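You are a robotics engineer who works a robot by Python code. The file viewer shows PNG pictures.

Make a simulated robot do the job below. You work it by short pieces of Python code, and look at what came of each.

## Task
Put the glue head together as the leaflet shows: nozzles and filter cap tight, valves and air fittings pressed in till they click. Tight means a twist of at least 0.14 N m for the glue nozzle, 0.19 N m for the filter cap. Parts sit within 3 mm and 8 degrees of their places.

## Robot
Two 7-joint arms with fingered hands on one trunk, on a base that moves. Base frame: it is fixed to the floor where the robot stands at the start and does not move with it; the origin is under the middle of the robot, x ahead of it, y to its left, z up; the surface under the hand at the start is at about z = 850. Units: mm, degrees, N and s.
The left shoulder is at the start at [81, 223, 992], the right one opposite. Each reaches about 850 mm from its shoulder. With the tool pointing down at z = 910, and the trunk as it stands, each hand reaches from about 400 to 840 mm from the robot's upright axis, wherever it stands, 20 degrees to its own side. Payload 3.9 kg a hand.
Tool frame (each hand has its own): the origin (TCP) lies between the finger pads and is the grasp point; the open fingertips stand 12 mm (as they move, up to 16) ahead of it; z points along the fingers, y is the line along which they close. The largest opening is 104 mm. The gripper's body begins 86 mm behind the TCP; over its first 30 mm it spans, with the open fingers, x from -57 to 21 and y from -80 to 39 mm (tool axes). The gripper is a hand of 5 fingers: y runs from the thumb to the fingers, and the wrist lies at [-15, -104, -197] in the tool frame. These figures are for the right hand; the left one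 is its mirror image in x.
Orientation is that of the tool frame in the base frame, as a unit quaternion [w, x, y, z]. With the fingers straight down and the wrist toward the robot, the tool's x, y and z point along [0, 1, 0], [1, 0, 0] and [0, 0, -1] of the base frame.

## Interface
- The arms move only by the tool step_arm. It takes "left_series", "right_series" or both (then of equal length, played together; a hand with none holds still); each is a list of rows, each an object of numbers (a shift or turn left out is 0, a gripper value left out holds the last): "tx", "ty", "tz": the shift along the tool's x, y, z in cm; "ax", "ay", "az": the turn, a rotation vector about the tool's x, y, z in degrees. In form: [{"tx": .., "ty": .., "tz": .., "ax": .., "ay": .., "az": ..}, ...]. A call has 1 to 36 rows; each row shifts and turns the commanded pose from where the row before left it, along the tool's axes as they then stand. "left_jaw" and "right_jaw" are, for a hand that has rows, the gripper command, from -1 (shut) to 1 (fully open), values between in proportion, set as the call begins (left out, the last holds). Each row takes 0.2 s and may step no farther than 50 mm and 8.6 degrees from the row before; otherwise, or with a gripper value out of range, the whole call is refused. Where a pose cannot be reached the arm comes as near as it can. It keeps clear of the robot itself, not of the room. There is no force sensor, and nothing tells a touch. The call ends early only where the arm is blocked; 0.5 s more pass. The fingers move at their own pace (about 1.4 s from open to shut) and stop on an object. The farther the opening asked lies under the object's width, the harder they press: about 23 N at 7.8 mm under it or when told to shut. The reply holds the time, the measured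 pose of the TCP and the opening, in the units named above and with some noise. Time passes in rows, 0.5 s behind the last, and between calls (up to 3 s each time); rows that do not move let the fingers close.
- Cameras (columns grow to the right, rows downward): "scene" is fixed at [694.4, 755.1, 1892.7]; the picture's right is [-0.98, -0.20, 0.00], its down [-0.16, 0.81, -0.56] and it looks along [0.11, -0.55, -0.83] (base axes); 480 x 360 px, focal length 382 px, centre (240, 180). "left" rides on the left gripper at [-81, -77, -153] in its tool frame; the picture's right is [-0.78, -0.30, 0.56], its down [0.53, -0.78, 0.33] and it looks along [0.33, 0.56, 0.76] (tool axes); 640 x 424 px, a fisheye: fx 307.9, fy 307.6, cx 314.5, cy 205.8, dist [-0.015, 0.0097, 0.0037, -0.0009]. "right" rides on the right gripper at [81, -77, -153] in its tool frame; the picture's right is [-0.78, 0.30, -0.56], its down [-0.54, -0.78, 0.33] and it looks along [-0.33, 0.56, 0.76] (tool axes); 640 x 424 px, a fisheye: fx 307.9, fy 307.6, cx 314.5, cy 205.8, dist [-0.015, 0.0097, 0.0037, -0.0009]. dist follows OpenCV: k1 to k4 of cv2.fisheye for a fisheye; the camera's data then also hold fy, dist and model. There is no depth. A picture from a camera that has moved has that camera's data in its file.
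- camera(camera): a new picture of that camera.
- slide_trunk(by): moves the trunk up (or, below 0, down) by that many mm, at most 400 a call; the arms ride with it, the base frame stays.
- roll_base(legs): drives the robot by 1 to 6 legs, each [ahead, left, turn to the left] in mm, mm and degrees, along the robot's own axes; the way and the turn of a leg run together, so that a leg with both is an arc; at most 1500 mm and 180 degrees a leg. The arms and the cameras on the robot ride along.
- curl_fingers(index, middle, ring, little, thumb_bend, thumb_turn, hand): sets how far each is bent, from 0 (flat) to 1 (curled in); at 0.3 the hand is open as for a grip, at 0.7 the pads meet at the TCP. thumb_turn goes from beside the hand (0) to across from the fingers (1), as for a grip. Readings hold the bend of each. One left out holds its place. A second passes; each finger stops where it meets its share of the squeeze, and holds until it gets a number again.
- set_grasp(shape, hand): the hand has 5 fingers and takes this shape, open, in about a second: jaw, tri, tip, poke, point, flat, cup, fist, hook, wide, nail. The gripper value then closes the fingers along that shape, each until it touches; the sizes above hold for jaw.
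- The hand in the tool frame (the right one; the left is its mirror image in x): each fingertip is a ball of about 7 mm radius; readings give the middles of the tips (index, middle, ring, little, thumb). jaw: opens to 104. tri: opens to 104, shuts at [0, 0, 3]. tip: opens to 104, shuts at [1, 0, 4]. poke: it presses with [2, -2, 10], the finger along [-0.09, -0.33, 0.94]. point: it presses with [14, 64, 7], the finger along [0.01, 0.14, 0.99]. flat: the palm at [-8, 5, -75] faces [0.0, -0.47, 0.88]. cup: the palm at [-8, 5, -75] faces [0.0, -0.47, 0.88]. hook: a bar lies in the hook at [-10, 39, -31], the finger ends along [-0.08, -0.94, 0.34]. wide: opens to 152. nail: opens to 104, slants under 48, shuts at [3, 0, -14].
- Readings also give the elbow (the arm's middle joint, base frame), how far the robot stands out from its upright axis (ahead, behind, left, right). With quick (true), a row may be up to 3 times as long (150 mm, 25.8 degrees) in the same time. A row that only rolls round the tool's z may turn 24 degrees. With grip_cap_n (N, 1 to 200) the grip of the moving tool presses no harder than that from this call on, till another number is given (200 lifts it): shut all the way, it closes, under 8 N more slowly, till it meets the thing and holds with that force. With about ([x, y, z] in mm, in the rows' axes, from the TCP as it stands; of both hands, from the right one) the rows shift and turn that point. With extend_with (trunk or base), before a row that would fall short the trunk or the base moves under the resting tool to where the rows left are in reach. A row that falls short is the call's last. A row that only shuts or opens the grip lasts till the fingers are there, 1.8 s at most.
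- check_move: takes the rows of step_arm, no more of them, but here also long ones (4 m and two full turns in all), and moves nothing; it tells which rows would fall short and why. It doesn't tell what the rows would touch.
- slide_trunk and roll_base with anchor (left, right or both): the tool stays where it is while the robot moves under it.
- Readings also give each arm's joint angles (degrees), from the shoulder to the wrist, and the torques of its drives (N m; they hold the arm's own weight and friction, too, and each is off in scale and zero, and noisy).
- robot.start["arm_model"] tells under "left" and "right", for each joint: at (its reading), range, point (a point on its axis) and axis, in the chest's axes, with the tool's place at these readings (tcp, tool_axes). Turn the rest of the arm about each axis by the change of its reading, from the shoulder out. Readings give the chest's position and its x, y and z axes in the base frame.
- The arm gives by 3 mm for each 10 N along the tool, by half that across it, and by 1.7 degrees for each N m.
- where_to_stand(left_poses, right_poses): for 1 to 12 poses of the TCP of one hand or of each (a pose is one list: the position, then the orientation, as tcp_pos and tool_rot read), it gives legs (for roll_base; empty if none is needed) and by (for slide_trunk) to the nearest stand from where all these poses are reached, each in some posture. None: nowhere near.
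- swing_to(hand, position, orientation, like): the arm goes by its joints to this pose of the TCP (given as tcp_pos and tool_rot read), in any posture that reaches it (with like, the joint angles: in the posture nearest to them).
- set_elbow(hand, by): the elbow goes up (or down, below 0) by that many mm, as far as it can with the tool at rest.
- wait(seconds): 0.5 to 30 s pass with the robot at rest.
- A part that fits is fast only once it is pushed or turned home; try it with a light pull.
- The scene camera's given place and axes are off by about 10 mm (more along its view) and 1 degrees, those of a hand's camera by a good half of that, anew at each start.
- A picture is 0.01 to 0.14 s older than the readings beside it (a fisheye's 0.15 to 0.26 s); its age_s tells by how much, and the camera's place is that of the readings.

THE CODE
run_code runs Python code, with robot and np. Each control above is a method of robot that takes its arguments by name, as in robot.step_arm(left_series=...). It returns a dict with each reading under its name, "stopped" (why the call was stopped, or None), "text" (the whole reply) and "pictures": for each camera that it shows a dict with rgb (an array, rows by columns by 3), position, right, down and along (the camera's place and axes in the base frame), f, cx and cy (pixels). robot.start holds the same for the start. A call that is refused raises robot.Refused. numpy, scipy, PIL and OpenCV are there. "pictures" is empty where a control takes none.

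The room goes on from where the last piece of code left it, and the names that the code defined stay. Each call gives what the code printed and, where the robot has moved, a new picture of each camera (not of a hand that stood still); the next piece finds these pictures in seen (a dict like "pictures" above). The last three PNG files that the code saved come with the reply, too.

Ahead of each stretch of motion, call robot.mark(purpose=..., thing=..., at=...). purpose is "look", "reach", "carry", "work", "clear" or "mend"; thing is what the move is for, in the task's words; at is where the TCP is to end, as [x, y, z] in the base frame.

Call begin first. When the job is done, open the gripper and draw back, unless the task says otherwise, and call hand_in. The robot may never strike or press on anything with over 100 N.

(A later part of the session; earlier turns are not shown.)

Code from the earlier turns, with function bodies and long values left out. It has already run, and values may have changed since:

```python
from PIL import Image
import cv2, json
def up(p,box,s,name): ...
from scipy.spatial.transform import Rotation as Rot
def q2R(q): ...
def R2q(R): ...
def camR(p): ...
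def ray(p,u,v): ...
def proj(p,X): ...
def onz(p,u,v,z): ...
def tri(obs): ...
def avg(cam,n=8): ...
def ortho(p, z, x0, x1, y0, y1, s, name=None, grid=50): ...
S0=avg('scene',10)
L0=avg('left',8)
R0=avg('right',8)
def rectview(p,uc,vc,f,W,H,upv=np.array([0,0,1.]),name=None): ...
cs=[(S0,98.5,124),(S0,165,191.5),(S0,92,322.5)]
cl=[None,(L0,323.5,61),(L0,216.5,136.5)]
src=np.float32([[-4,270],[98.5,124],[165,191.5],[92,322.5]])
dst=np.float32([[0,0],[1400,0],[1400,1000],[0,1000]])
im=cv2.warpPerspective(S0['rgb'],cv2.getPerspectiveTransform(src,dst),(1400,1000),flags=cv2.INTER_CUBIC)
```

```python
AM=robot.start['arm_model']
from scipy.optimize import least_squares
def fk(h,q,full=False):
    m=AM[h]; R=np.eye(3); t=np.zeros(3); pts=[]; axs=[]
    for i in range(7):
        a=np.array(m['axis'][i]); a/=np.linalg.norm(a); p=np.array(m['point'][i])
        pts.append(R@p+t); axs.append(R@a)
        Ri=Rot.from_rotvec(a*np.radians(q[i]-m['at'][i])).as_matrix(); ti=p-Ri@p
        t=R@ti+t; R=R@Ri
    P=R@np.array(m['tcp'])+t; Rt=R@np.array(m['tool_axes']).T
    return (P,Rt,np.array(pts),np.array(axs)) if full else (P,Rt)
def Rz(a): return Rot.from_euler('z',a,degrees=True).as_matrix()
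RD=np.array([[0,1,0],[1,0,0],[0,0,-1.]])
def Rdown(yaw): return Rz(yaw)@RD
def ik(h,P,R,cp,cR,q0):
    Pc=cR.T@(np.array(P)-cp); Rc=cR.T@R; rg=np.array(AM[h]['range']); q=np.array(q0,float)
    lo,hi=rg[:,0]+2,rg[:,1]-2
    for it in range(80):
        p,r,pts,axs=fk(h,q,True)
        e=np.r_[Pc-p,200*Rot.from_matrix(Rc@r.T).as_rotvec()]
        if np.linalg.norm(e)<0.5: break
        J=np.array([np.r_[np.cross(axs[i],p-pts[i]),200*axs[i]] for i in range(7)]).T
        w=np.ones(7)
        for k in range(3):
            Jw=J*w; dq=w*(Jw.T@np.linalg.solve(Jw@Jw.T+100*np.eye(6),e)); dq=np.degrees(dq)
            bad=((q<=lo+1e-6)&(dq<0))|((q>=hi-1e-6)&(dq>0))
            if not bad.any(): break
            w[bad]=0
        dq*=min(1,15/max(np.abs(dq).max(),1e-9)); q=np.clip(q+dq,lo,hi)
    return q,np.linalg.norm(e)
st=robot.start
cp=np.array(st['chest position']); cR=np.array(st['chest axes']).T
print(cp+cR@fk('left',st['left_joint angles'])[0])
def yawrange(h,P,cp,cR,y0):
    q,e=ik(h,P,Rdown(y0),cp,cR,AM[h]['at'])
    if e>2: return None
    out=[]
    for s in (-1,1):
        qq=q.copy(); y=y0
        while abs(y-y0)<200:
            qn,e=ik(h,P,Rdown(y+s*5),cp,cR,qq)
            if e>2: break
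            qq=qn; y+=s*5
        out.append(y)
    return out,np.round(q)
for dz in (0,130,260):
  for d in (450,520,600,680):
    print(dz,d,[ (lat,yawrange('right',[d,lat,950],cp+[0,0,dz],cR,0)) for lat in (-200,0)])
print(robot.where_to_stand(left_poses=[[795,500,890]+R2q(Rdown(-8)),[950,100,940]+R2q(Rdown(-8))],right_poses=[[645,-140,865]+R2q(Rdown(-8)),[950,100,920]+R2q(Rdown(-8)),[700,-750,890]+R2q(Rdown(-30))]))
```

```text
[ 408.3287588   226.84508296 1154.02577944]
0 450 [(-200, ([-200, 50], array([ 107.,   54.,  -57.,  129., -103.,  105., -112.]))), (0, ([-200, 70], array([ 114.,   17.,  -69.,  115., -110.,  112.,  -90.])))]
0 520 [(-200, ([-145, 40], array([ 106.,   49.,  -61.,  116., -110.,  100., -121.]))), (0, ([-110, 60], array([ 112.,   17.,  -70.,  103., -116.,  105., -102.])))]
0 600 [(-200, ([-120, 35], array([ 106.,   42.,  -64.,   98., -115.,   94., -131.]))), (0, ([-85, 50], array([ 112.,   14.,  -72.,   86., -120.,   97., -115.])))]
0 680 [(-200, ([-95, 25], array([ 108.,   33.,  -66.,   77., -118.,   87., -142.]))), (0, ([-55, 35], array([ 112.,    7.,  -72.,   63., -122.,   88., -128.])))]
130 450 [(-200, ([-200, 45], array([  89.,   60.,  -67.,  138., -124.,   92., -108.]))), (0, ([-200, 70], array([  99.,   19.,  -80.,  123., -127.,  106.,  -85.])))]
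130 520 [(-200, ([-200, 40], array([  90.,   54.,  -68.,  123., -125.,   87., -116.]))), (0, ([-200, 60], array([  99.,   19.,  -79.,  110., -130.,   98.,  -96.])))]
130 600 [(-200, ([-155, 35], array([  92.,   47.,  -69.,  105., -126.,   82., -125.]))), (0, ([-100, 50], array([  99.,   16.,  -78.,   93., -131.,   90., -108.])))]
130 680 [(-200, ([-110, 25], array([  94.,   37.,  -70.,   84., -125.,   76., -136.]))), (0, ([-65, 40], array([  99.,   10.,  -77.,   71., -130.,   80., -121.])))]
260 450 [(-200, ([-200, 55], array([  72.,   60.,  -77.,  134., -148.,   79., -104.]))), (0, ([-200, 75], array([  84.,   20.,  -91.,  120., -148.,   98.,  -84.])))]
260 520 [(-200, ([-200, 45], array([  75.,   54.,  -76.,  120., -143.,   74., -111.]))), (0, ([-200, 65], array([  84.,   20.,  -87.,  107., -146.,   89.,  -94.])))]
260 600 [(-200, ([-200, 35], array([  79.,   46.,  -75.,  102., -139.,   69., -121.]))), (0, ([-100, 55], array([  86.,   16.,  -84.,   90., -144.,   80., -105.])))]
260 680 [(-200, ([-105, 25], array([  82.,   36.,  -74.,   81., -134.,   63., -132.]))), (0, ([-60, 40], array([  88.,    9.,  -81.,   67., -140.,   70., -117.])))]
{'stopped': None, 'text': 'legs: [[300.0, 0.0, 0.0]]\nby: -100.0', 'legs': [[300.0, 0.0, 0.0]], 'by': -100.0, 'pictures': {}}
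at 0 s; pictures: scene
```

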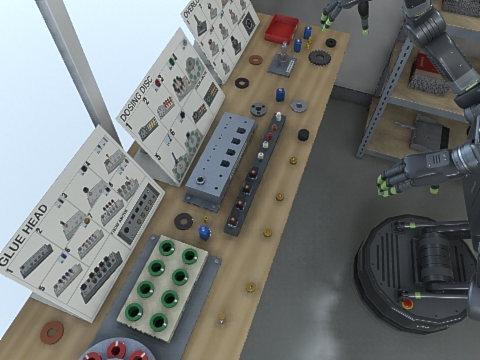

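```python
def chest_for(x,y,hd,dz):
    return np.array([x,y,0])+Rz(hd)@(cp+[0,0,dz]), Rz(hd)@cR
pl=dict(filt=[795,500,890],port=[950,100,930],cap=[645,-140,865],cream=[785,-30,900],h1=[880,120,930],m1=[900,265,890],m2=[765,-350,890],m3=[730,-650,890],m4=[700,-750,890],n1=[672,-40,860],n2=[700,105,860],n3=[717,235,860],n4=[737,405,860],p1=[880,25,960],p4=[855,-125,960],v1=[935,25,930],v4=[910,-125,930],e=[900,-180,930])
for stand in [(330,-30,-8.6,130)]:
    c,r=chest_for(*stand); print(stand)
    for n,P in pl.items():
        o=[]
        for h in ('left','right'):
            res=None
            for y0 in (-8,30,-45):
                res=yawrange(h,P,c,r,y0)
                if res: break
            o.append(res)
        print(n,o)
```

```text
(330, -30, -8.6, 130)
filt [([-163, 167], array([ 115.,  111., -102.,  101.,   93.,  -52.,  -12.])), None]
port [([-193, 142], array([102.,  52., -86., 107.,  58., -72.,  60.])), ([0, 45], array([  98.,  -14.,  -78.,   57., -122.,   66., -147.]))]
cap [([-208, 37], array([ 113.,   -5., -107.,  128.,   59.,  -98.,  136.])), ([-245, -30], array([ 108.,    8., -107.,  137., -108.,  112.,  -14.]))]
cream [([-208, 102], array([106.,  33., -96., 131.,  50., -91., 100.])), ([-208, 67], array([  96.,    7.,  -87.,  113., -134.,  103.,  -81.]))]
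h1 [([-208, 122], array([102.,  61., -86., 123.,  57., -75.,  66.])), ([-8, 57], array([ 105.,  -21.,  -90.,   66., -126.,   88.,  -93.]))]
m1 [([-198, 137], array([ 97.,  81., -88., 114.,  62., -56.,  43.])), None]
m2 [([-130, -20], array([105., -14., -97.,  78.,  59., -64.,  66.])), ([-208, 32], array([  79.,   68.,  -69.,  131., -131.,   76., -117.]))]
m3 [None, ([-35, 105], array([ -34.,  142.,  -35.,   74., -128.,  -60., -121.]))]
m4 [None, ([-60, 45], array([ -49.,  129.,  -33.,   42., -130.,  -77., -114.]))]
n1 [([0, 35], array([ 111.,    4., -108.,  132.,   74., -109.,  166.])), ([-208, 127], array([  93.,    4.,  -97.,  131., -135.,  112.,  -60.]))]
n2 [None, ([-13, 87], array([  96.,  -19.,  -97.,  101., -131.,  105.,  -63.]))]
n3 [([-245, -35], array([ 95., 105., -98., 139.,  80., -40.,  -3.])), None]
n4 [([-198, 132], array([ 111.,  121., -107.,  125.,   75.,  -46.,    9.])), None]
p1 [([-208, 122], array([108.,  44., -88., 118.,  59., -83.,  76.])), ([-58, 57], array([ 103.,   -4.,  -83.,   85., -129.,   95.,  -96.]))]
p4 [([-203, 117], array([113.,  17., -93., 105.,  61., -87.,  90.])), ([-208, 52], array([  99.,   22.,  -77.,  109., -129.,   97., -100.]))]
v1 [([-198, 132], array([104.,  41., -89., 107.,  56., -77.,  69.])), ([-43, 47], array([ 100.,   -7.,  -83.,   71., -132.,   87., -104.]))]
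v4 [([-158, 97], array([108.,  17., -93.,  95.,  56., -81.,  82.])), ([-123, 42], array([  96.,   19.,  -79.,   97., -133.,   89., -107.]))]
e [([-143, 67], array([109.,   7., -95.,  87.,  58., -81.,  85.])), ([-143, 42], array([  94.,   28.,  -76.,  102., -132.,   88., -110.]))]
at 0 s; pictures: none, as the robot has not moved
```

```python
robot.mark(purpose='reach',thing='filter',at=[770,105,1320])
r=robot.slide_trunk(by=170)
print(r['text'])
r=robot.roll_base(legs=[[333,-35,-8.6]])
print(r['text'])
```

```text
time: 2.7
left_tcp_pos: [412.4, 227.4, 1322.5]
left_tool_rot: [-0.003, 0.707, 0.707, -0.003]
left_width: 103.4
left_shape: jaw
left_bend: [0.3, 0.3, 0.3, 0.3, 0.3, 0.97]
left_fingertips: [[-6.0, 58.2, 3.5], [11.4, 58.5, 4.3], [27.4, 59.7, 0.1], [43.4, 56.4, -18.5], [-0.2, -58.9, 1.9]]
left_joint angles: [120.7, 44.6, -59.4, 97.2, 87.0, -115.2, 50.4]
left_joint torques: [11.63, -3.08, 4.88, -1.6, -0.62, 0.47, 0.03]
left_elbow: [231.1, 442.6, 1304.5]
right_tcp_pos: [576.4, -256.5, 1364.8]
right_tool_rot: [-0.001, 0.706, 0.708, 0.001]
right_width: 103.4
right_shape: jaw
right_bend: [0.3, 0.3, 0.3, 0.3, 0.3, 0.97]
right_fingertips: [[5.5, 58.1, 3.2], [-10.4, 59.0, 3.7], [-27.7, 58.4, -1.1], [-43.1, 57.2, -18.8], [0.2, -59.2, 1.8]]
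right_joint angles: [126.7, 26.7, -74.3, 47.4, -101.5, 99.1, -160.7]
right_joint torques: [15.32, -3.53, 5.28, -0.16, -0.45, -0.77, 0.08]
right_elbow: [265.9, -350.5, 1353.9]
trunk travel left (down, up): [-295.0, 96.0]
robot x, y, heading: [0.3, -1.6, 0.1]
stands out: [652.0, 370.0, 520.0, 423.0]
chest position: [-17.8, 1.0, 1179.3]
chest axes: [[0.9993, 0.0, -0.0377], [0.0, 1.0, -0.0002], [0.0377, 0.0002, 0.9993]]
time: 5.6
left_tcp_pos: [775.5, 102.6, 1322.3]
left_tool_rot: [-0.001, 0.759, 0.651, -0.002]
left_width: 103.4
left_shape: jaw
left_bend: [0.3, 0.3, 0.3, 0.3, 0.3, 0.97]
left_fingertips: [[-6.0, 58.2, 3.5], [11.4, 58.5, 4.3], [27.4, 59.7, 0.1], [43.4, 56.4, -18.5], [-0.2, -58.9, 1.9]]
left_joint angles: [120.7, 44.6, -59.4, 97.2, 86.9, -115.2, 50.4]
left_joint torques: [11.84, -2.55, 5.16, -1.75, -0.47, 0.45, 0.02]
left_elbow: [628.3, 337.9, 1303.8]
right_tcp_pos: [862.1, -401.6, 1364.9]
right_tool_rot: [-0.002, 0.758, 0.652, -0.001]
right_width: 103.4
right_shape: jaw
right_bend: [0.3, 0.3, 0.3, 0.3, 0.3, 0.97]
right_fingertips: [[5.5, 58.1, 3.2], [-10.4, 59.0, 3.7], [-27.7, 58.4, -1.1], [-43.1, 57.2, -18.8], [0.2, -59.2, 1.8]]
right_joint angles: [126.9, 26.4, -74.4, 46.9, -101.5, 99.3, -160.8]
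right_joint torques: [15.03, -3.2, 5.29, -0.03, -0.39, -0.76, 0.02]
right_elbow: [540.5, -448.9, 1355.9]
trunk travel left (down, up): [-294.0, 97.0]
robot x, y, heading: [334.0, -61.1, -8.8]
stands out: [652.0, 370.0, 520.0, 421.0]
chest position: [314.3, -57.1, 1179.0]
chest axes: [[0.9877, -0.1517, -0.0382], [0.1518, 0.9884, -0.0002], [0.0377, -0.0056, 0.9993]]
at 6 s; pictures: scene, right, left
```

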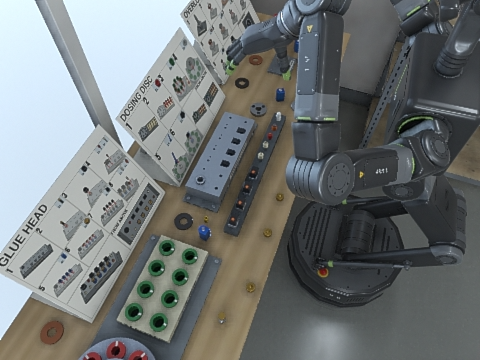

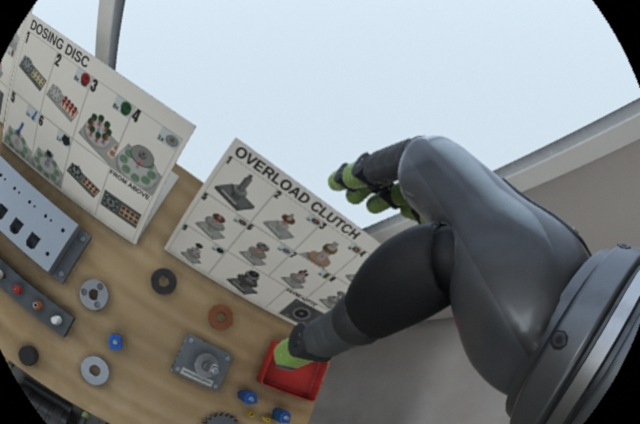

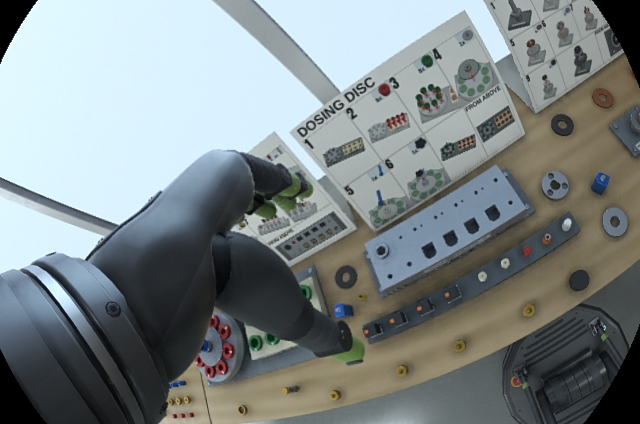

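```python
from scipy.spatial.transform import Slerp
HD=-8.6
def meas(n=6,cam='scene'):
    rs=[robot.camera(camera=cam) for i in range(n)]
    o={}
    for h in ('left','right'):
        P=np.array([r[h+'_tcp_pos'] for r in rs]); 
        Rm=Rot.from_matrix([q2R(r[h+'_tool_rot']) for r in rs]).mean().as_matrix()
        o[h]=dict(P=P.mean(0),R=Rm,sd=P.std(0),w=np.mean([r[h+'_width'] for r in rs]),tips=np.mean([r[h+'_fingertips'] for r in rs],0),q=np.mean([r[h+'_joint angles'] for r in rs],0),tq=np.mean([r[h+'_joint torques'] for r in rs],0),tqsd=np.std([r[h+'_joint torques'] for r in rs],0),elbow=rs[-1][h+'_elbow'],bend=rs[-1][h+'_bend'])
    o['cp']=np.mean([r['chest position'] for r in rs],0); o['cR']=np.array(rs[-1]['chest axes']).T
    o['rs']=rs
    return o
def shot(cam,n=8):
    m=meas(n,cam); ps=[r['pictures'][cam] for r in m['rs']]
    p=dict(ps[-1]); p['rgb']=np.mean([q['rgb'].astype(float) for q in ps],0).round().astype(np.uint8)
    for k in ['position','right','down','along']: p[k]=np.mean([q[k] for q in ps],0)
    U,_,Vt=np.linalg.svd(camR(p)); R=U@Vt; p['right'],p['down'],p['along']=R.T
    del m['rs']; p['m']=m; p['cam']=cam
    return p
m=meas(12)
print(m['left']['P'],m['left']['sd'],m['left']['tqsd'],m['right']['P'],m['right']['sd'])
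print(np.std([Rot.from_matrix(q2R(r['left_tool_rot'])@m['left']['R'].T).as_rotvec(degrees=True) for r in m['rs']],0), m['rs'][0]['time'],m['rs'][-1]['time'])
L1=shot('left'); R1=shot('right')
for p in (L1,R1):
    mm=p['m'][p['cam']]; print(mm['R'].T@(p['position']-mm['P']), (mm['R'].T@camR(p)).T)
up(L1,(150,340,450,424),4,'a.png')
up(R1,(170,320,340,424),6,'b.png')
up(L1,(340,130,640,370),4,'c.png')
```

```text
Traceback (most recent call last):
  File "code8", line 21, in <module>
    m=meas(12)
  File "code8", line 8, in meas
    P=np.array([r[h+'_tcp_pos'] for r in rs]);
                ~^^^^^^^^^^^^^^
KeyError: 'left_tcp_pos'
at 6 s; pictures: none, as the robot has not moved
```

```python
r=robot.camera(camera='left'); print(r.keys()); print(r['text'])
ps=[robot.camera(camera='left')['pictures']['left'] for i in range(6)]
for p in ps: print(p['position'],p['along'],p['right'],p['age_s'])
r=robot.check_move(left_series=[dict(tz=1)]); print(r.keys()); print(r['text'])
print([a for a in dir(robot) if not a.startswith('_')])
print({k:(v['position'],v['along']) for k,v in seen.items()})
```

```text
dict_keys(['stopped', 'text', 'taken', 'pictures'])
taken
[ 686.2   33.1 1476.1] [ 0.5961  0.2455 -0.7645] [-0.4142 -0.7217 -0.5547] 0.196
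[ 686.2   33.1 1476.1] [ 0.5961  0.2455 -0.7645] [-0.4142 -0.7217 -0.5547] 0.196
[ 686.2   33.1 1476.1] [ 0.5961  0.2455 -0.7645] [-0.4142 -0.7217 -0.5547] 0.196
[ 686.2   33.1 1476.1] [ 0.5961  0.2455 -0.7645] [-0.4142 -0.7217 -0.5547] 0.196
[ 686.2   33.1 1476.1] [ 0.5961  0.2455 -0.7645] [-0.4142 -0.7217 -0.5547] 0.196
[ 686.2   33.1 1476.1] [ 0.5961  0.2455 -0.7645] [-0.4142 -0.7217 -0.5547] 0.196
dict_keys(['stopped', 'text', 'every row is in reach', 'left fingertips at the last pose, as now bent (base frame)', 'pictures'])
every row is in reach
left fingertips at the last pose, as now bent (base frame): [[829.0, 87.0, 1310.0], [832.0, 104.0, 1309.0], [836.0, 121.0, 1313.0], [835.0, 136.0, 1332.0], [714.0, 111.0, 1312.0]]
['Refused', 'start']
{'scene': (array([ 694.4,  755.1, 1892.7]), array([ 0.1116, -0.5516, -0.8266])), 'right': (array([ 799.6, -309.8, 1519.3]), array([ 0.4979, -0.413 , -0.7626])), 'left': (array([ 686.2,   33.1, 1476.1]), array([ 0.5961,  0.2455, -0.7645]))}
at 6 s; pictures: scene
```

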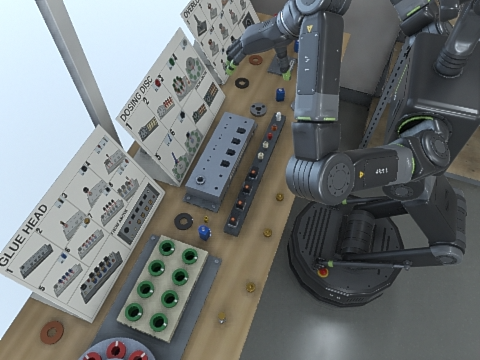

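```python
import pickle
print('noise between frames',np.std(ps[0]['rgb'].astype(float)-ps[1]['rgb'].astype(float)))
SH={}
def shot(cam,name=None,n=8):
    p=avg(cam,n); p['cam']=cam
    if name: SH[name]=p
    return p
for n,p,c in (('S0',S0,'scene'),('L0',L0,'left'),('R0',R0,'right')): p['cam']=c; SH[n]=p
L1=shot('left','L1'); R1=shot('right','R1')
MLOG={'left':[],'right':[]}
def logm(h,P,q,p):
    R=q2R(q); MLOG[h].append((R.T@(p['position']-np.array(P)),R.T@camR(p)))
logm('left',st['left_tcp_pos'],st['left_tool_rot'],L0); logm('right',st['right_tcp_pos'],st['right_tool_rot'],R0)
logm('left',[775.5,102.6,1322.3],[-0.001,0.759,0.651,-0.002],L1); logm('right',[862.1,-401.6,1364.9],[-0.002,0.758,0.652,-0.001],R1)
for h in MLOG:
    for a,b in MLOG[h]: print(h,a.round(2),b.T.round(4).tolist())
up(L1,(150,340,450,424),4,'a.png')
up(R1,(170,320,340,424),6,'b.png')
up(L1,(340,130,640,370),4,'c.png')
```

```text
noise between frames 2.616111710764148
left [ -81.9   -77.24 -153.68] [[-0.7777, -0.2937, 0.5558], [0.5326, -0.7775, 0.3344], [0.3339, 0.5561, 0.7611]]
left [ -82.56  -78.31 -153.34] [[-0.7754, -0.2971, 0.5572], [0.5355, -0.7771, 0.3308], [0.3348, 0.5548, 0.7616]]
right [  81.9  -75.3 -153.6] [[-0.7762, 0.2963, -0.5565], [-0.5347, -0.777, 0.3321], [-0.334, 0.5554, 0.7616]]
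right [  81.59  -76.19 -153.98] [[-0.7752, 0.2955, -0.5583], [-0.5358, -0.7759, 0.3331], [-0.3347, 0.5574, 0.7598]]
at 6 s; pictures: a.png, b.png, c.png
```

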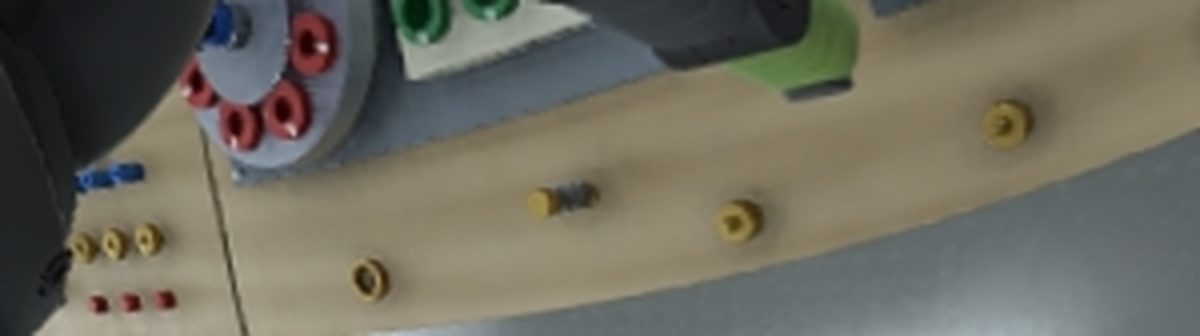

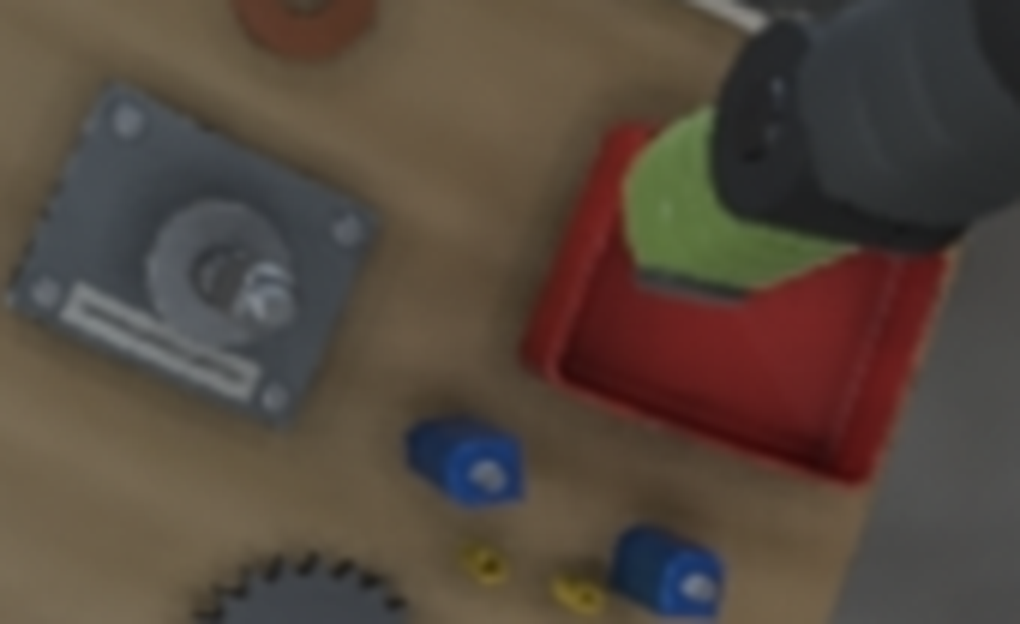

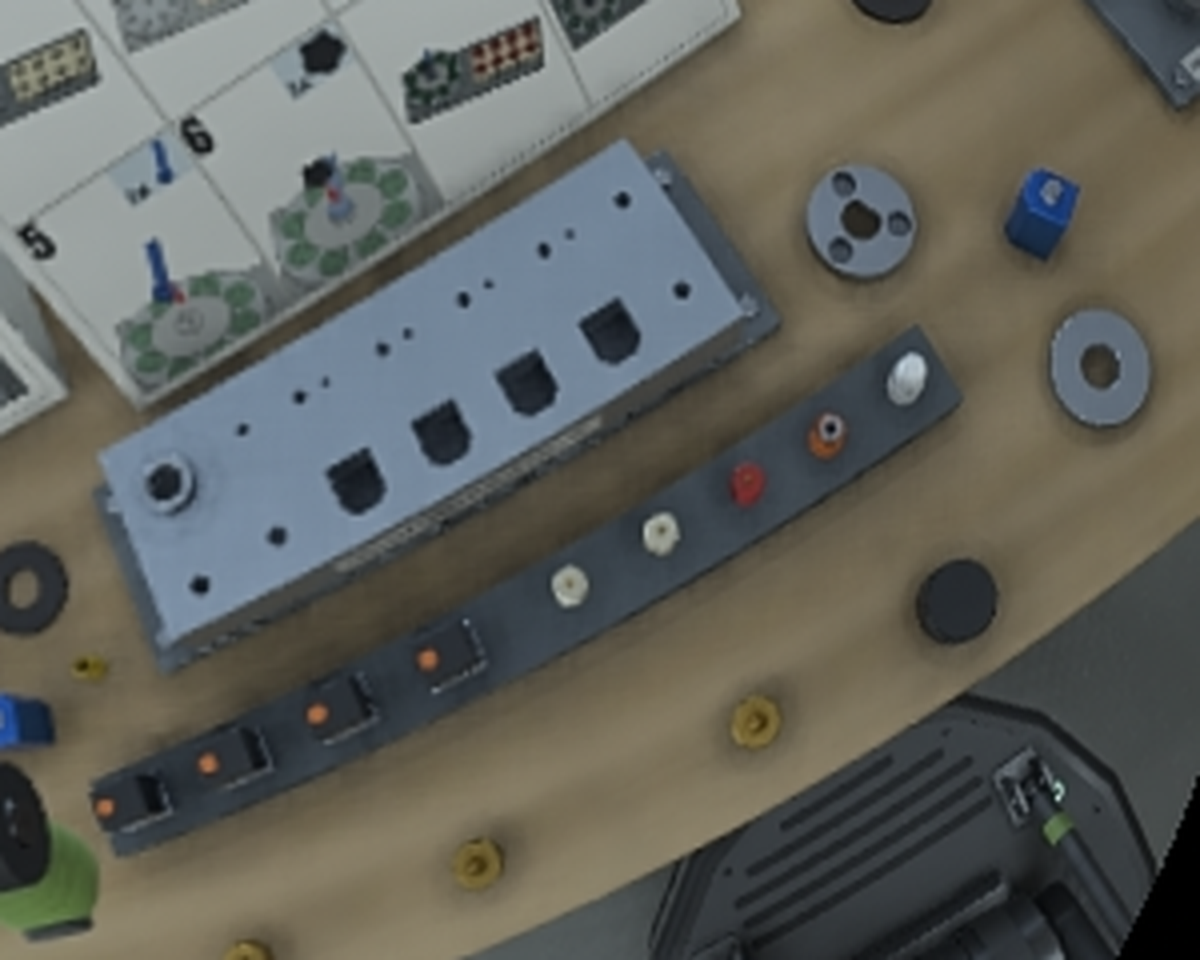

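```python
from scipy.spatial.transform import Slerp
HD=-8.6
CUR={'left':[np.array([775.8,102.8,1322.4]),q2R([-0.001,0.759,0.651,-0.002])],'right':[np.array([862.1,-401.6,1364.9]),q2R([-0.002,0.758,0.652,-0.001])]}
LAST={}
def rows_from(P0,R0,poses):
    rows=[]
    for P,R in poses:
        t=R0.T@(P-P0)/10; a=Rot.from_matrix(R0.T@R).as_rotvec(degrees=True)
        rows.append(dict(tx=float(t[0]),ty=float(t[1]),tz=float(t[2]),ax=float(a[0]),ay=float(a[1]),az=float(a[2]))); P0,R0=P,R
    return rows
def path(P0,R0,wps,v=40,w=7.5,blend=25,ease=True,n=None):
    # smooth path through waypoints [(P,R),..]; v mm/row, w deg/row
    Ps=[np.array(P0,float)]+[np.array(p,float) for p,_ in wps]; Rs=[R0]+[r for _,r in wps]
    d=[max(np.linalg.norm(Ps[i+1]-Ps[i])/v,np.degrees(Rot.from_matrix(Rs[i].T@Rs[i+1]).magnitude())/w,1e-3) for i in range(len(wps))]
    s=np.r_[0,np.cumsum(d)]; T=s[-1]
    sl=Slerp(s,Rot.from_matrix(Rs)); Pa=np.array(Ps)
    N=n or max(1,int(np.ceil(T+(1.5 if ease and T>1.5 else 0))))
    vel=np.ones(N)
    if ease and N>=4: vel[0]=.5; vel[-1]=.35; vel[-2]=.75
    while n is None and vel.sum()<T*0.999:
        N+=1; vel=np.ones(N)
        if ease and N>=4: vel[0]=.5; vel[-1]=.35; vel[-2]=.75
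    u=np.cumsum(vel)/vel.sum()*T; u[-1]=T; u=np.minimum(u,T)
    out=[]
    for x in u:
        b=min(blend/v,x,T-x); xs=np.linspace(x-b,x+b,9)
        P=np.array([np.interp(xs,s,Pa[:,k]).mean() for k in range(3)])
        out.append((P,sl(x).as_matrix()))
    return out
def report(r,hs=('left','right')):
    for h in hs:
        P=np.array(r[h+'_tcp_pos']); R=q2R(r[h+'_tool_rot'])
        print(h,'P',P,'err',(P-CUR[h][0]).round(1),'rerr',Rot.from_matrix(R@CUR[h][1].T).as_rotvec(degrees=True).round(1),'w',r[h+'_width'],'q',r[h+'_joint angles'],'tq',r[h+'_joint torques'],'elb',r[h+'_elbow'])
    print('t',r['time'],'stopped',r['stopped'],'chest',r['chest position'])
def go(quiet=False,check=False,jl=None,jr=None,cap=None,**k):
    # left=[(P,R),..] / right=[...] dense poses
    args={}; N=max(len(v) for v in k.values())
    for h,poses in k.items():
        poses=list(poses)+[poses[-1]]*(N-len(poses))
        args[h+'_series']=rows_from(*CUR[h],poses)
    if check:
        r=robot.check_move(**args); print(r['text']); return r
    if jl is not None: args['left_jaw']=jl
    if jr is not None: args['right_jaw']=jr
    if cap is not None: args['grip_cap_n']=cap
    r=robot.step_arm(**args)
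    for h,poses in k.items(): CUR[h]=[np.array(poses[-1][0],float),poses[-1][1]]
    LAST['r']=r
    for h in k:
        if h in r['pictures']: logm(h,r[h+'_tcp_pos'],r[h+'_tool_rot'],r['pictures'][h])
    if not quiet or r['stopped']: report(r,tuple(k))
    if r['stopped']: print(r['text'])
    return r
def pth(h,wps,**k): return path(*CUR[h],wps,**k)
def Rt(yaw,pitch=0,roll=0): # pitch: fingers tilt forward (toward tool +y); roll: toward tool +x
    return Rdown(yaw)@Rot.from_euler('x',-pitch,degrees=True).as_matrix()@Rot.from_euler('y',roll,degrees=True).as_matrix()
def campred(h,P,R):
    p=dict(SH['L0' if h=='left' else 'R0']); t=np.mean([a for a,b in MLOG[h]],0); M=Rot.from_matrix([b for a,b in MLOG[h]]).mean().as_matrix()
    p['position']=np.array(P)+R@t; p['right'],p['down'],p['along']=(R@M).T; return p
leaf=np.array([[1127,584,850],[1057,165,850],[1290,560,1130],[1225,140,1130]])
for P,R in [([1010,450,1060],Rt(HD,25)),([990,440,1060],Rt(HD+15,25)),([990,470,1060],Rt(HD+15,30)),([990,470,1060],Rt(HD+10,35))]:
    p=campred('left',P,R); print(p['position'].round(),proj(p,leaf).round().tolist(),R[:,2].round(2))
```

```text
[ 864.  389. 1166.] [[322.0, 340.0], [593.0, 181.0], [197.0, 154.0], [441.0, -35.0]] [ 0.42 -0.06 -0.91]
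[ 865.  343. 1166.] [[332.0, 304.0], [624.0, 203.0], [234.0, 114.0], [493.0, -57.0]] [ 0.42  0.05 -0.91]
[ 856.  372. 1154.] [[354.0, 311.0], [652.0, 201.0], [260.0, 114.0], [515.0, -53.0]] [ 0.5   0.06 -0.87]
[ 840.  384. 1141.] [[353.0, 333.0], [645.0, 201.0], [259.0, 137.0], [499.0, -29.0]] [ 0.57  0.01 -0.82]
at 6 s; pictures: none, as the robot has not moved
```

```python
P,R=[945,470,1065],Rt(HD+5,30)
p=campred('left',P,R); print(proj(p,leaf).round().tolist())
ps_=pth('left',[(P,R)])
r=go(left=ps_,check=True)
if 'every row is in reach' in r:
    robot.mark(purpose='look',thing='leaflet',at=P)
    go(left=ps_)
    L2=shot('left','L2',12)
    up(L2,(220,0,640,330),3.5,'a.png')
```

```text
[[341.0, 307.0], [594.0, 172.0], [242.0, 133.0], [459.0, -24.0]]
every row is in reach
left fingertips at the last pose, as now bent (base frame): [[993.0, 460.0, 1093.0], [995.0, 477.0, 1093.0], [995.0, 494.0, 1097.0], [984.0, 510.0, 1111.0], [892.0, 473.0, 1035.0]]
left P [ 941.1  472.  1066.9] err [-3.9  2.   1.9] rerr [ 0.1  0.2 -0.1] w 103.4 q [84.7, 91.0, -80.9, 82.9, 96.2, -25.1, -7.1] tq [7.26, 2.39, 7.39, -0.25, 0.13, 1.07, -0.02] elb [449.8, 478.4, 1180.9]
t 9.6 stopped None chest [313.9, -56.1, 1177.3]
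at 10 s; pictures: scene, left, a.png
```

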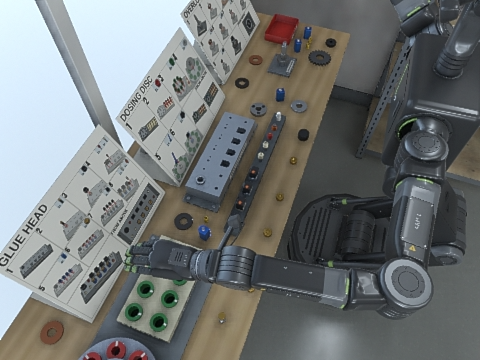

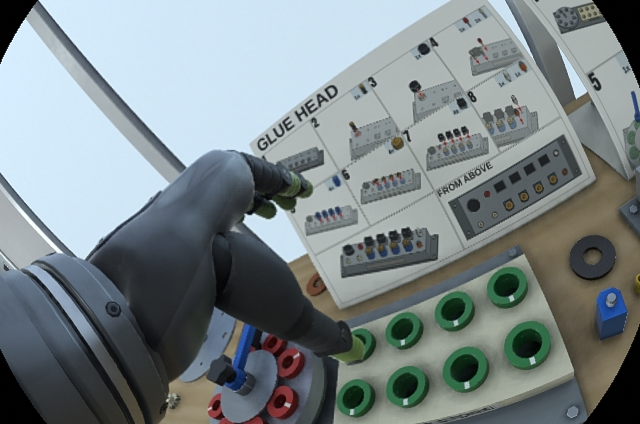

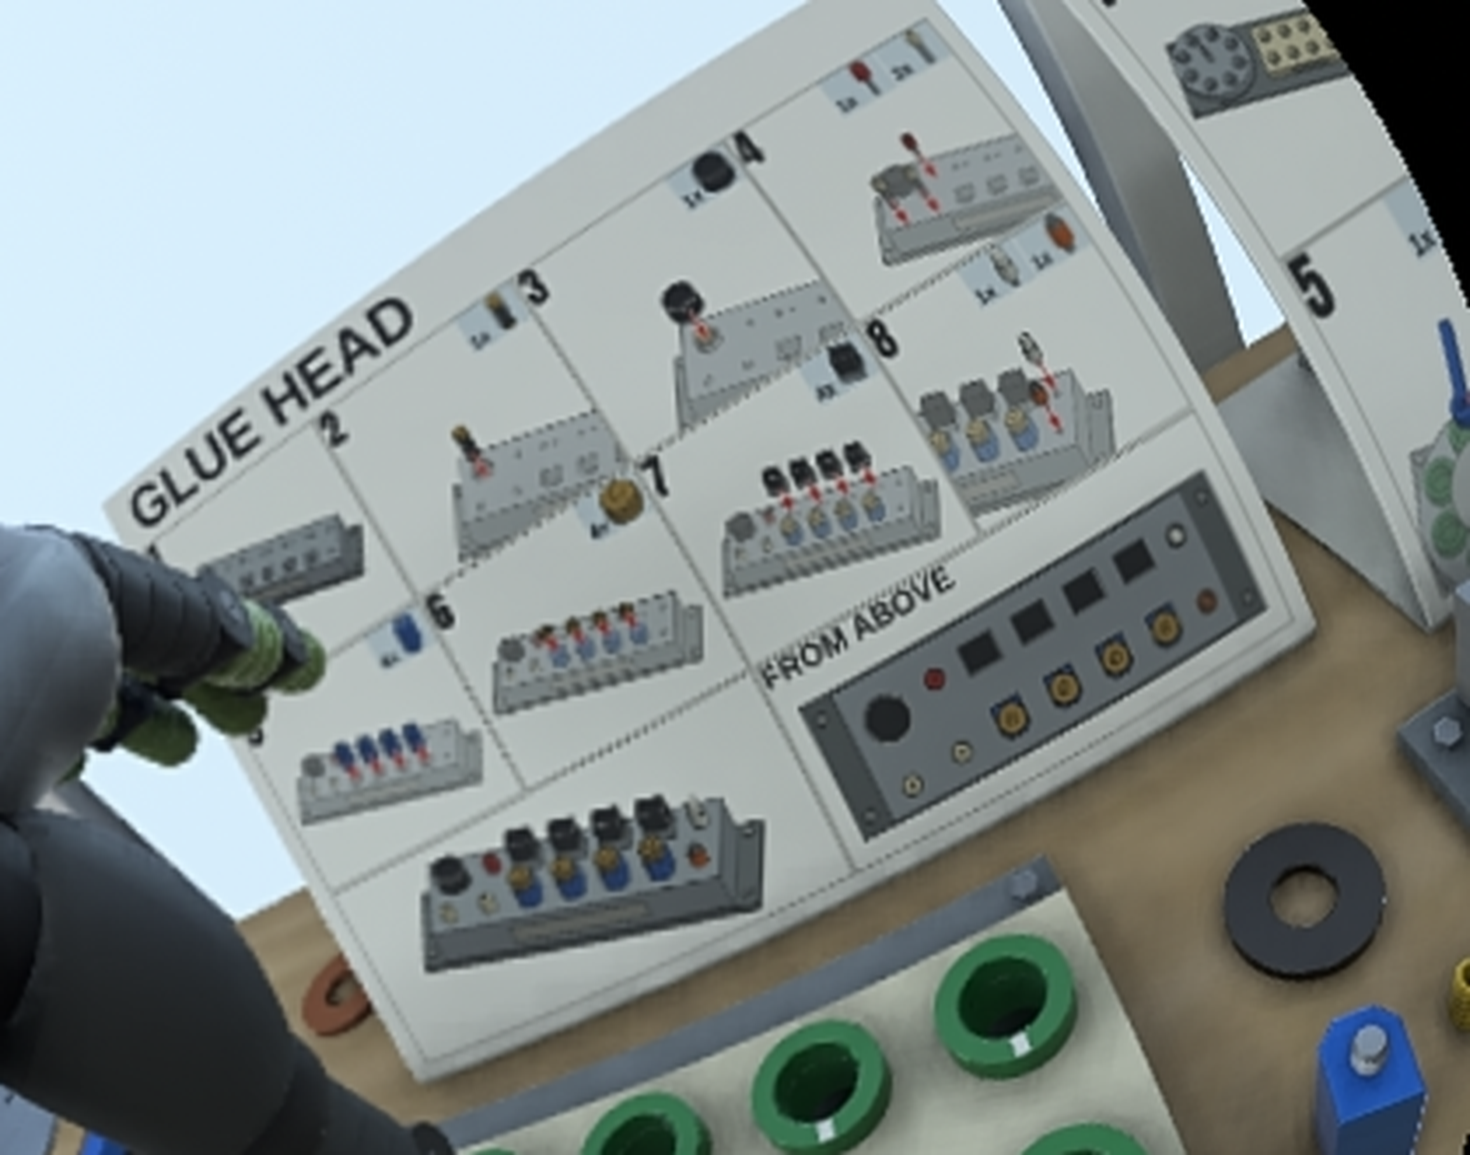

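```python
# homography on rays
cpx=[(250,144),(220+1315/3.5,633/3.5),(220+422/3.5,1082/3.5),(220+930/3.5,16/3.5)]
a=ray(L2,420,150); rr=np.cross(a,[0,0,1.]); rr/=np.linalg.norm(rr); dd=np.cross(a,rr)
def toN(u,v):
    d=ray(L2,u,v); return [d@rr/(d@a),d@dd/(d@a)]
src=np.float32([toN(*c) for c in cpx]); dst=np.float32([[0,0],[2100,1500],[0,1500],[2065,150]])
H=cv2.getPerspectiveTransform(dst,src)
uu,vv=np.meshgrid(np.arange(2100),np.arange(1500)); n=cv2.perspectiveTransform(np.stack([uu,vv],-1).astype(np.float32),H)
X=L2['position']+100*(a+n[...,0:1]*rr+n[...,1:2]*dd); uv=proj(L2,X).astype(np.float32)
im=cv2.remap(L2['rgb'],uv[...,0],uv[...,1],cv2.INTER_LANCZOS4)
Image.fromarray(im[100:1050,1030:]).resize((1500,1330)).save('a.png'); Image.fromarray(im[1000:,:]).save('b.png'); Image.fromarray(im[100:1050,:1080]).save('c.png')
print(seen['left']['position'],L2['position'],MLOG['left'][-1][0])
print(robot.camera(camera='right')['pictures']['right']['position'],R1['position'])
```

```text
[ 793.2  398.4 1163. ] [ 793.2  398.4 1163. ] [ -82.5557831   -78.30665395 -153.33554912]
[ 797.2 -307.6 1518. ] [ 799.6 -309.8 1519.3]
at 10 s; pictures: a.png, c.png
```

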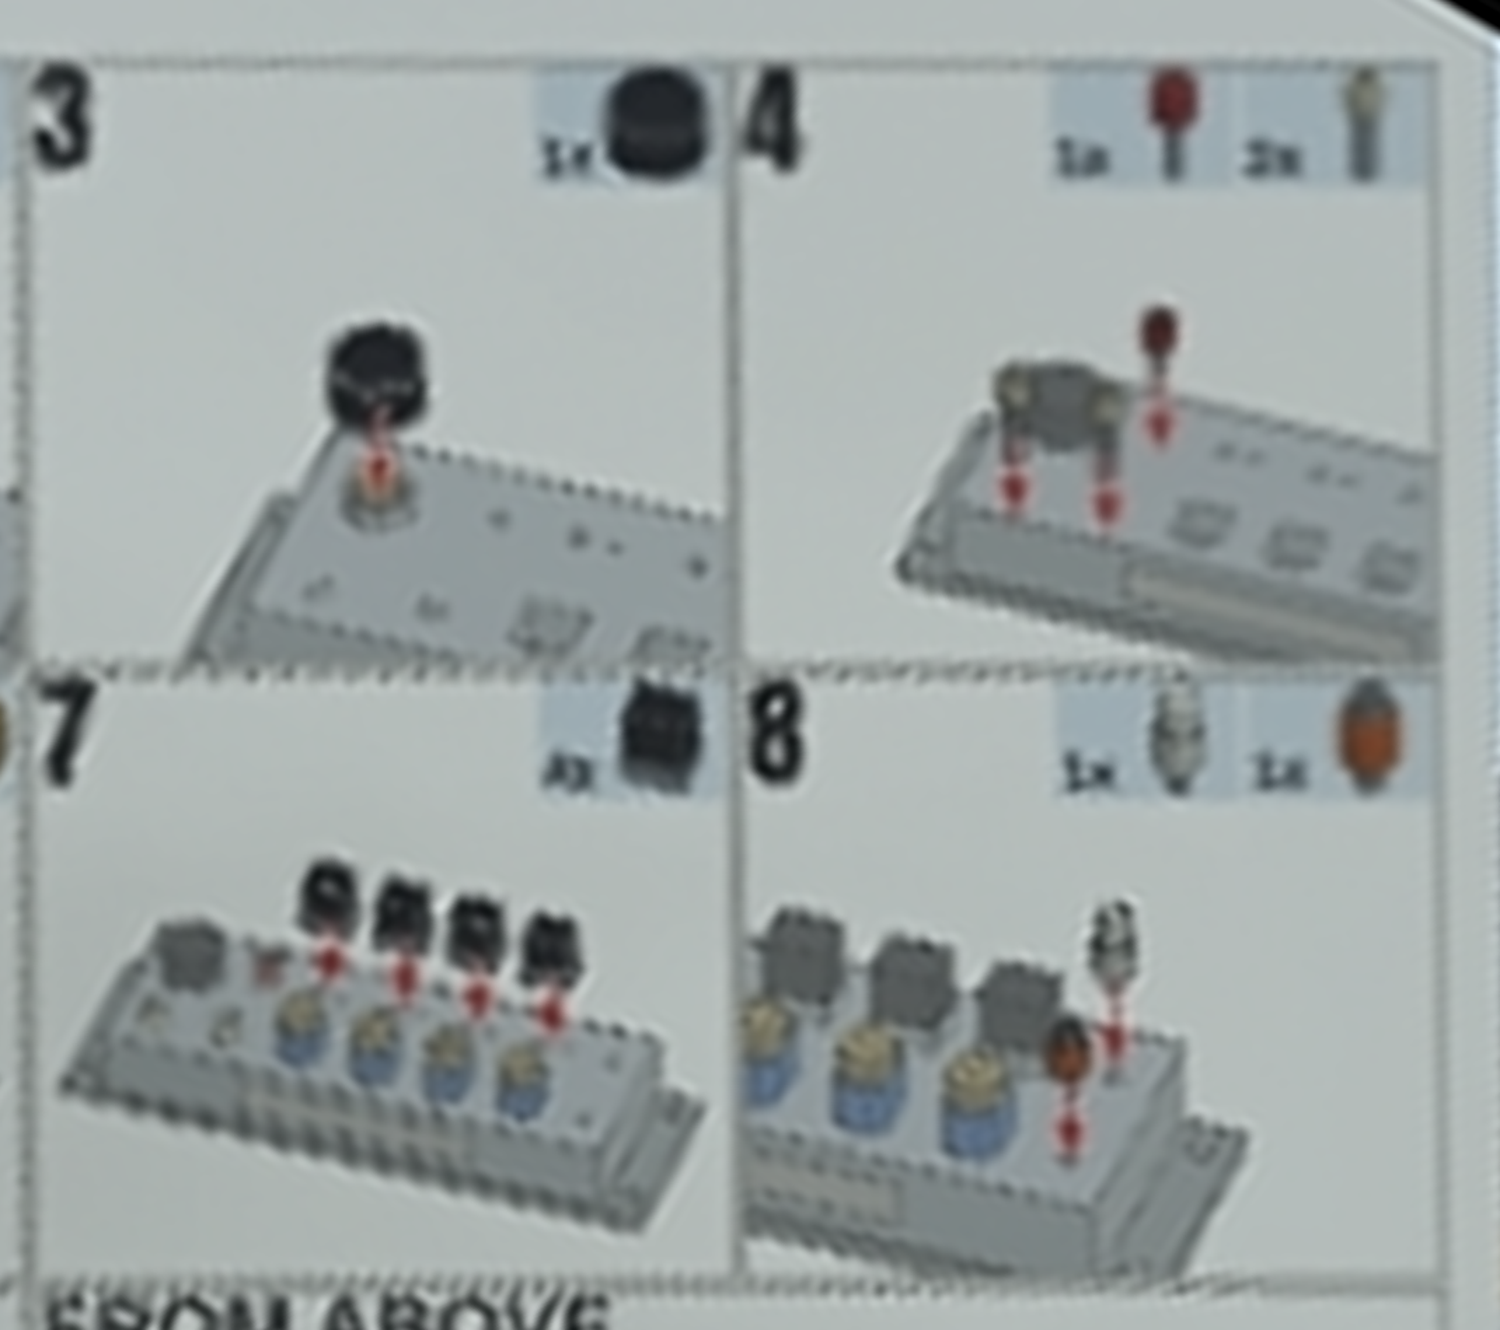

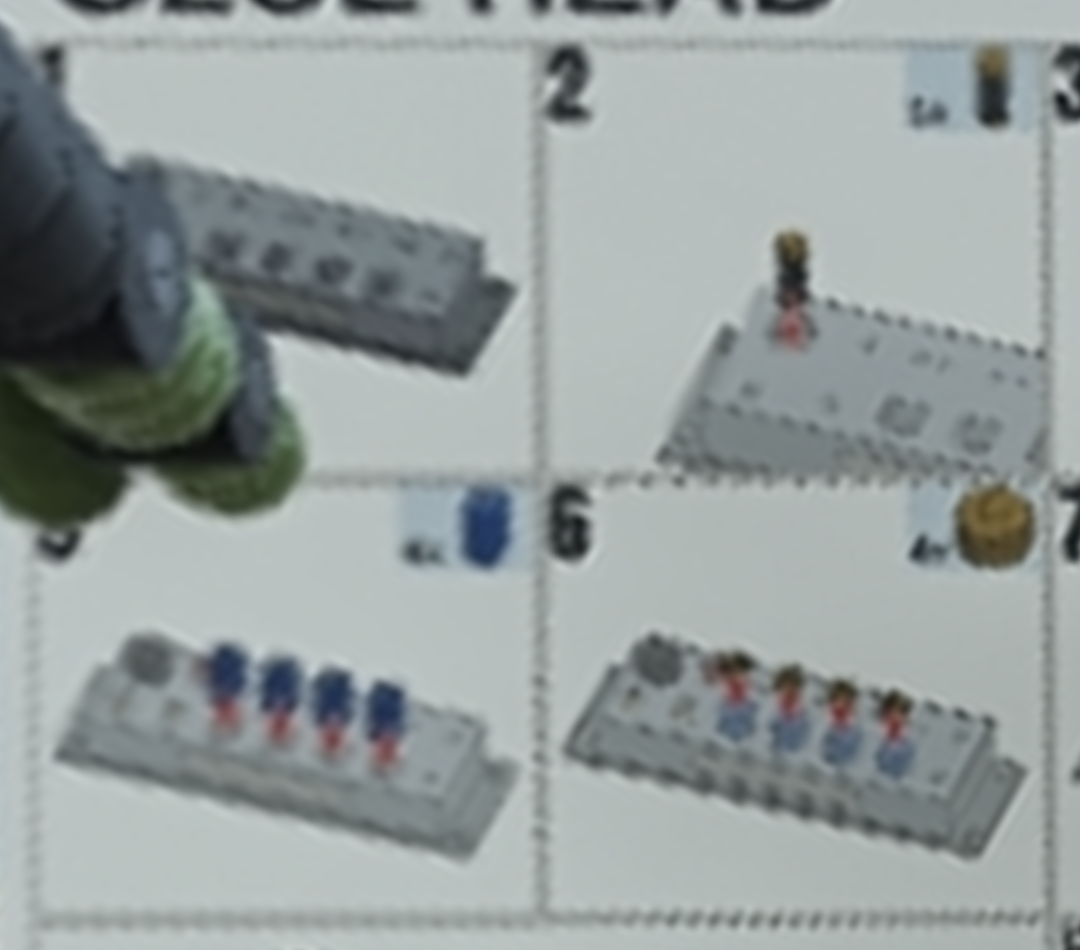

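```python
def blob(p,u,v,rad=4,dark=True,it=3):
    g=p['rgb'].astype(float).mean(2)
    for i in range(it):
        R_=int(np.ceil(rad))+3; x0=int(round(u))-R_; y0=int(round(v))-R_
        if x0<0 or y0<0 or x0+2*R_+1>g.shape[1] or y0+2*R_+1>g.shape[0]: return None
        w=g[y0:y0+2*R_+1,x0:x0+2*R_+1]; yy,xx=np.mgrid[y0:y0+2*R_+1,x0:x0+2*R_+1]
        d=np.hypot(xx-u,yy-v); bg=np.median(w[(d>rad)&(d<rad+1.6)])
        a=(bg-w) if dark else (w-bg); a=a*(d<=rad); pk=a.max()
        a=np.clip(a-0.15*pk,0,0.6*pk)
        u=(a*xx).sum()/a.sum(); v=(a*yy).sum()/a.sum()
    return u,v
OBS={}
def addobs(view,name,u,v,sig=0.3): OBS[(view,name)]=(u,v,sig)
def addcrop(view,o,s,d,rad=None,sig=0.5):
    for n,(X,Y) in d.items():
        u,v=o[0]+X/s-.5,o[1]+Y/s-.5
        if rad:
            b=blob(SH[view],u,v,rad*(0.75 if n.endswith('b') else 1))
            if b is None or np.hypot(b[0]-u,b[1]-v)>1.2: print('bad',view,n,b,u,v); continue
            addobs(view,n,*b,0.15)
        else: addobs(view,n,u,v,sig)
addcrop('L1',(340,130),4,dict(sens=(242,429),v1a=(299,397),v1b=(325,382),v2a=(382,349),v2b=(407,333),v3a=(463,299),v3b=(488,285),v4a=(544,250),v4b=(570,234),fB=(622,200),fF=(682,290),h1=(200,584),h2=(277,536)),3.5)
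addcrop('R0',(0,0),4,dict(sens=(600,139),v1a=(640,175),v1b=(658,192),v2a=(699,230),v2b=(719,247),v3a=(763,288),v3b=(784,306),v4a=(830,349),v4b=(852,369),fB=(901,414),fF=(824,472),h1=(444,133),h2=(501,178)),3.5)
addcrop('L0',(280,0),4,dict(sens=(300,195),v1a=(350,167),v2a=(424,127),v3a=(497,90),v4a=(571,53),fF=(689,62),h1=(245,302),h2=(316,257)),3)
addcrop('S0',(150,60),4,dict(sens=(215,435),v1a=(233,401),v2a=(256,356),v3a=(279,313),v4a=(301,271),fB=(321,231),fF=(382,248),h1=(265,512),h2=(283,463)),2.5)
up(R1,(0,140,260,400),4,'a.png')
up(L2,(460,180,640,424),5,'b.png')
up(L1,(220,220,460,424),5,'c.png')
```

```text
at 10 s; pictures: a.png, b.png, c.png
```

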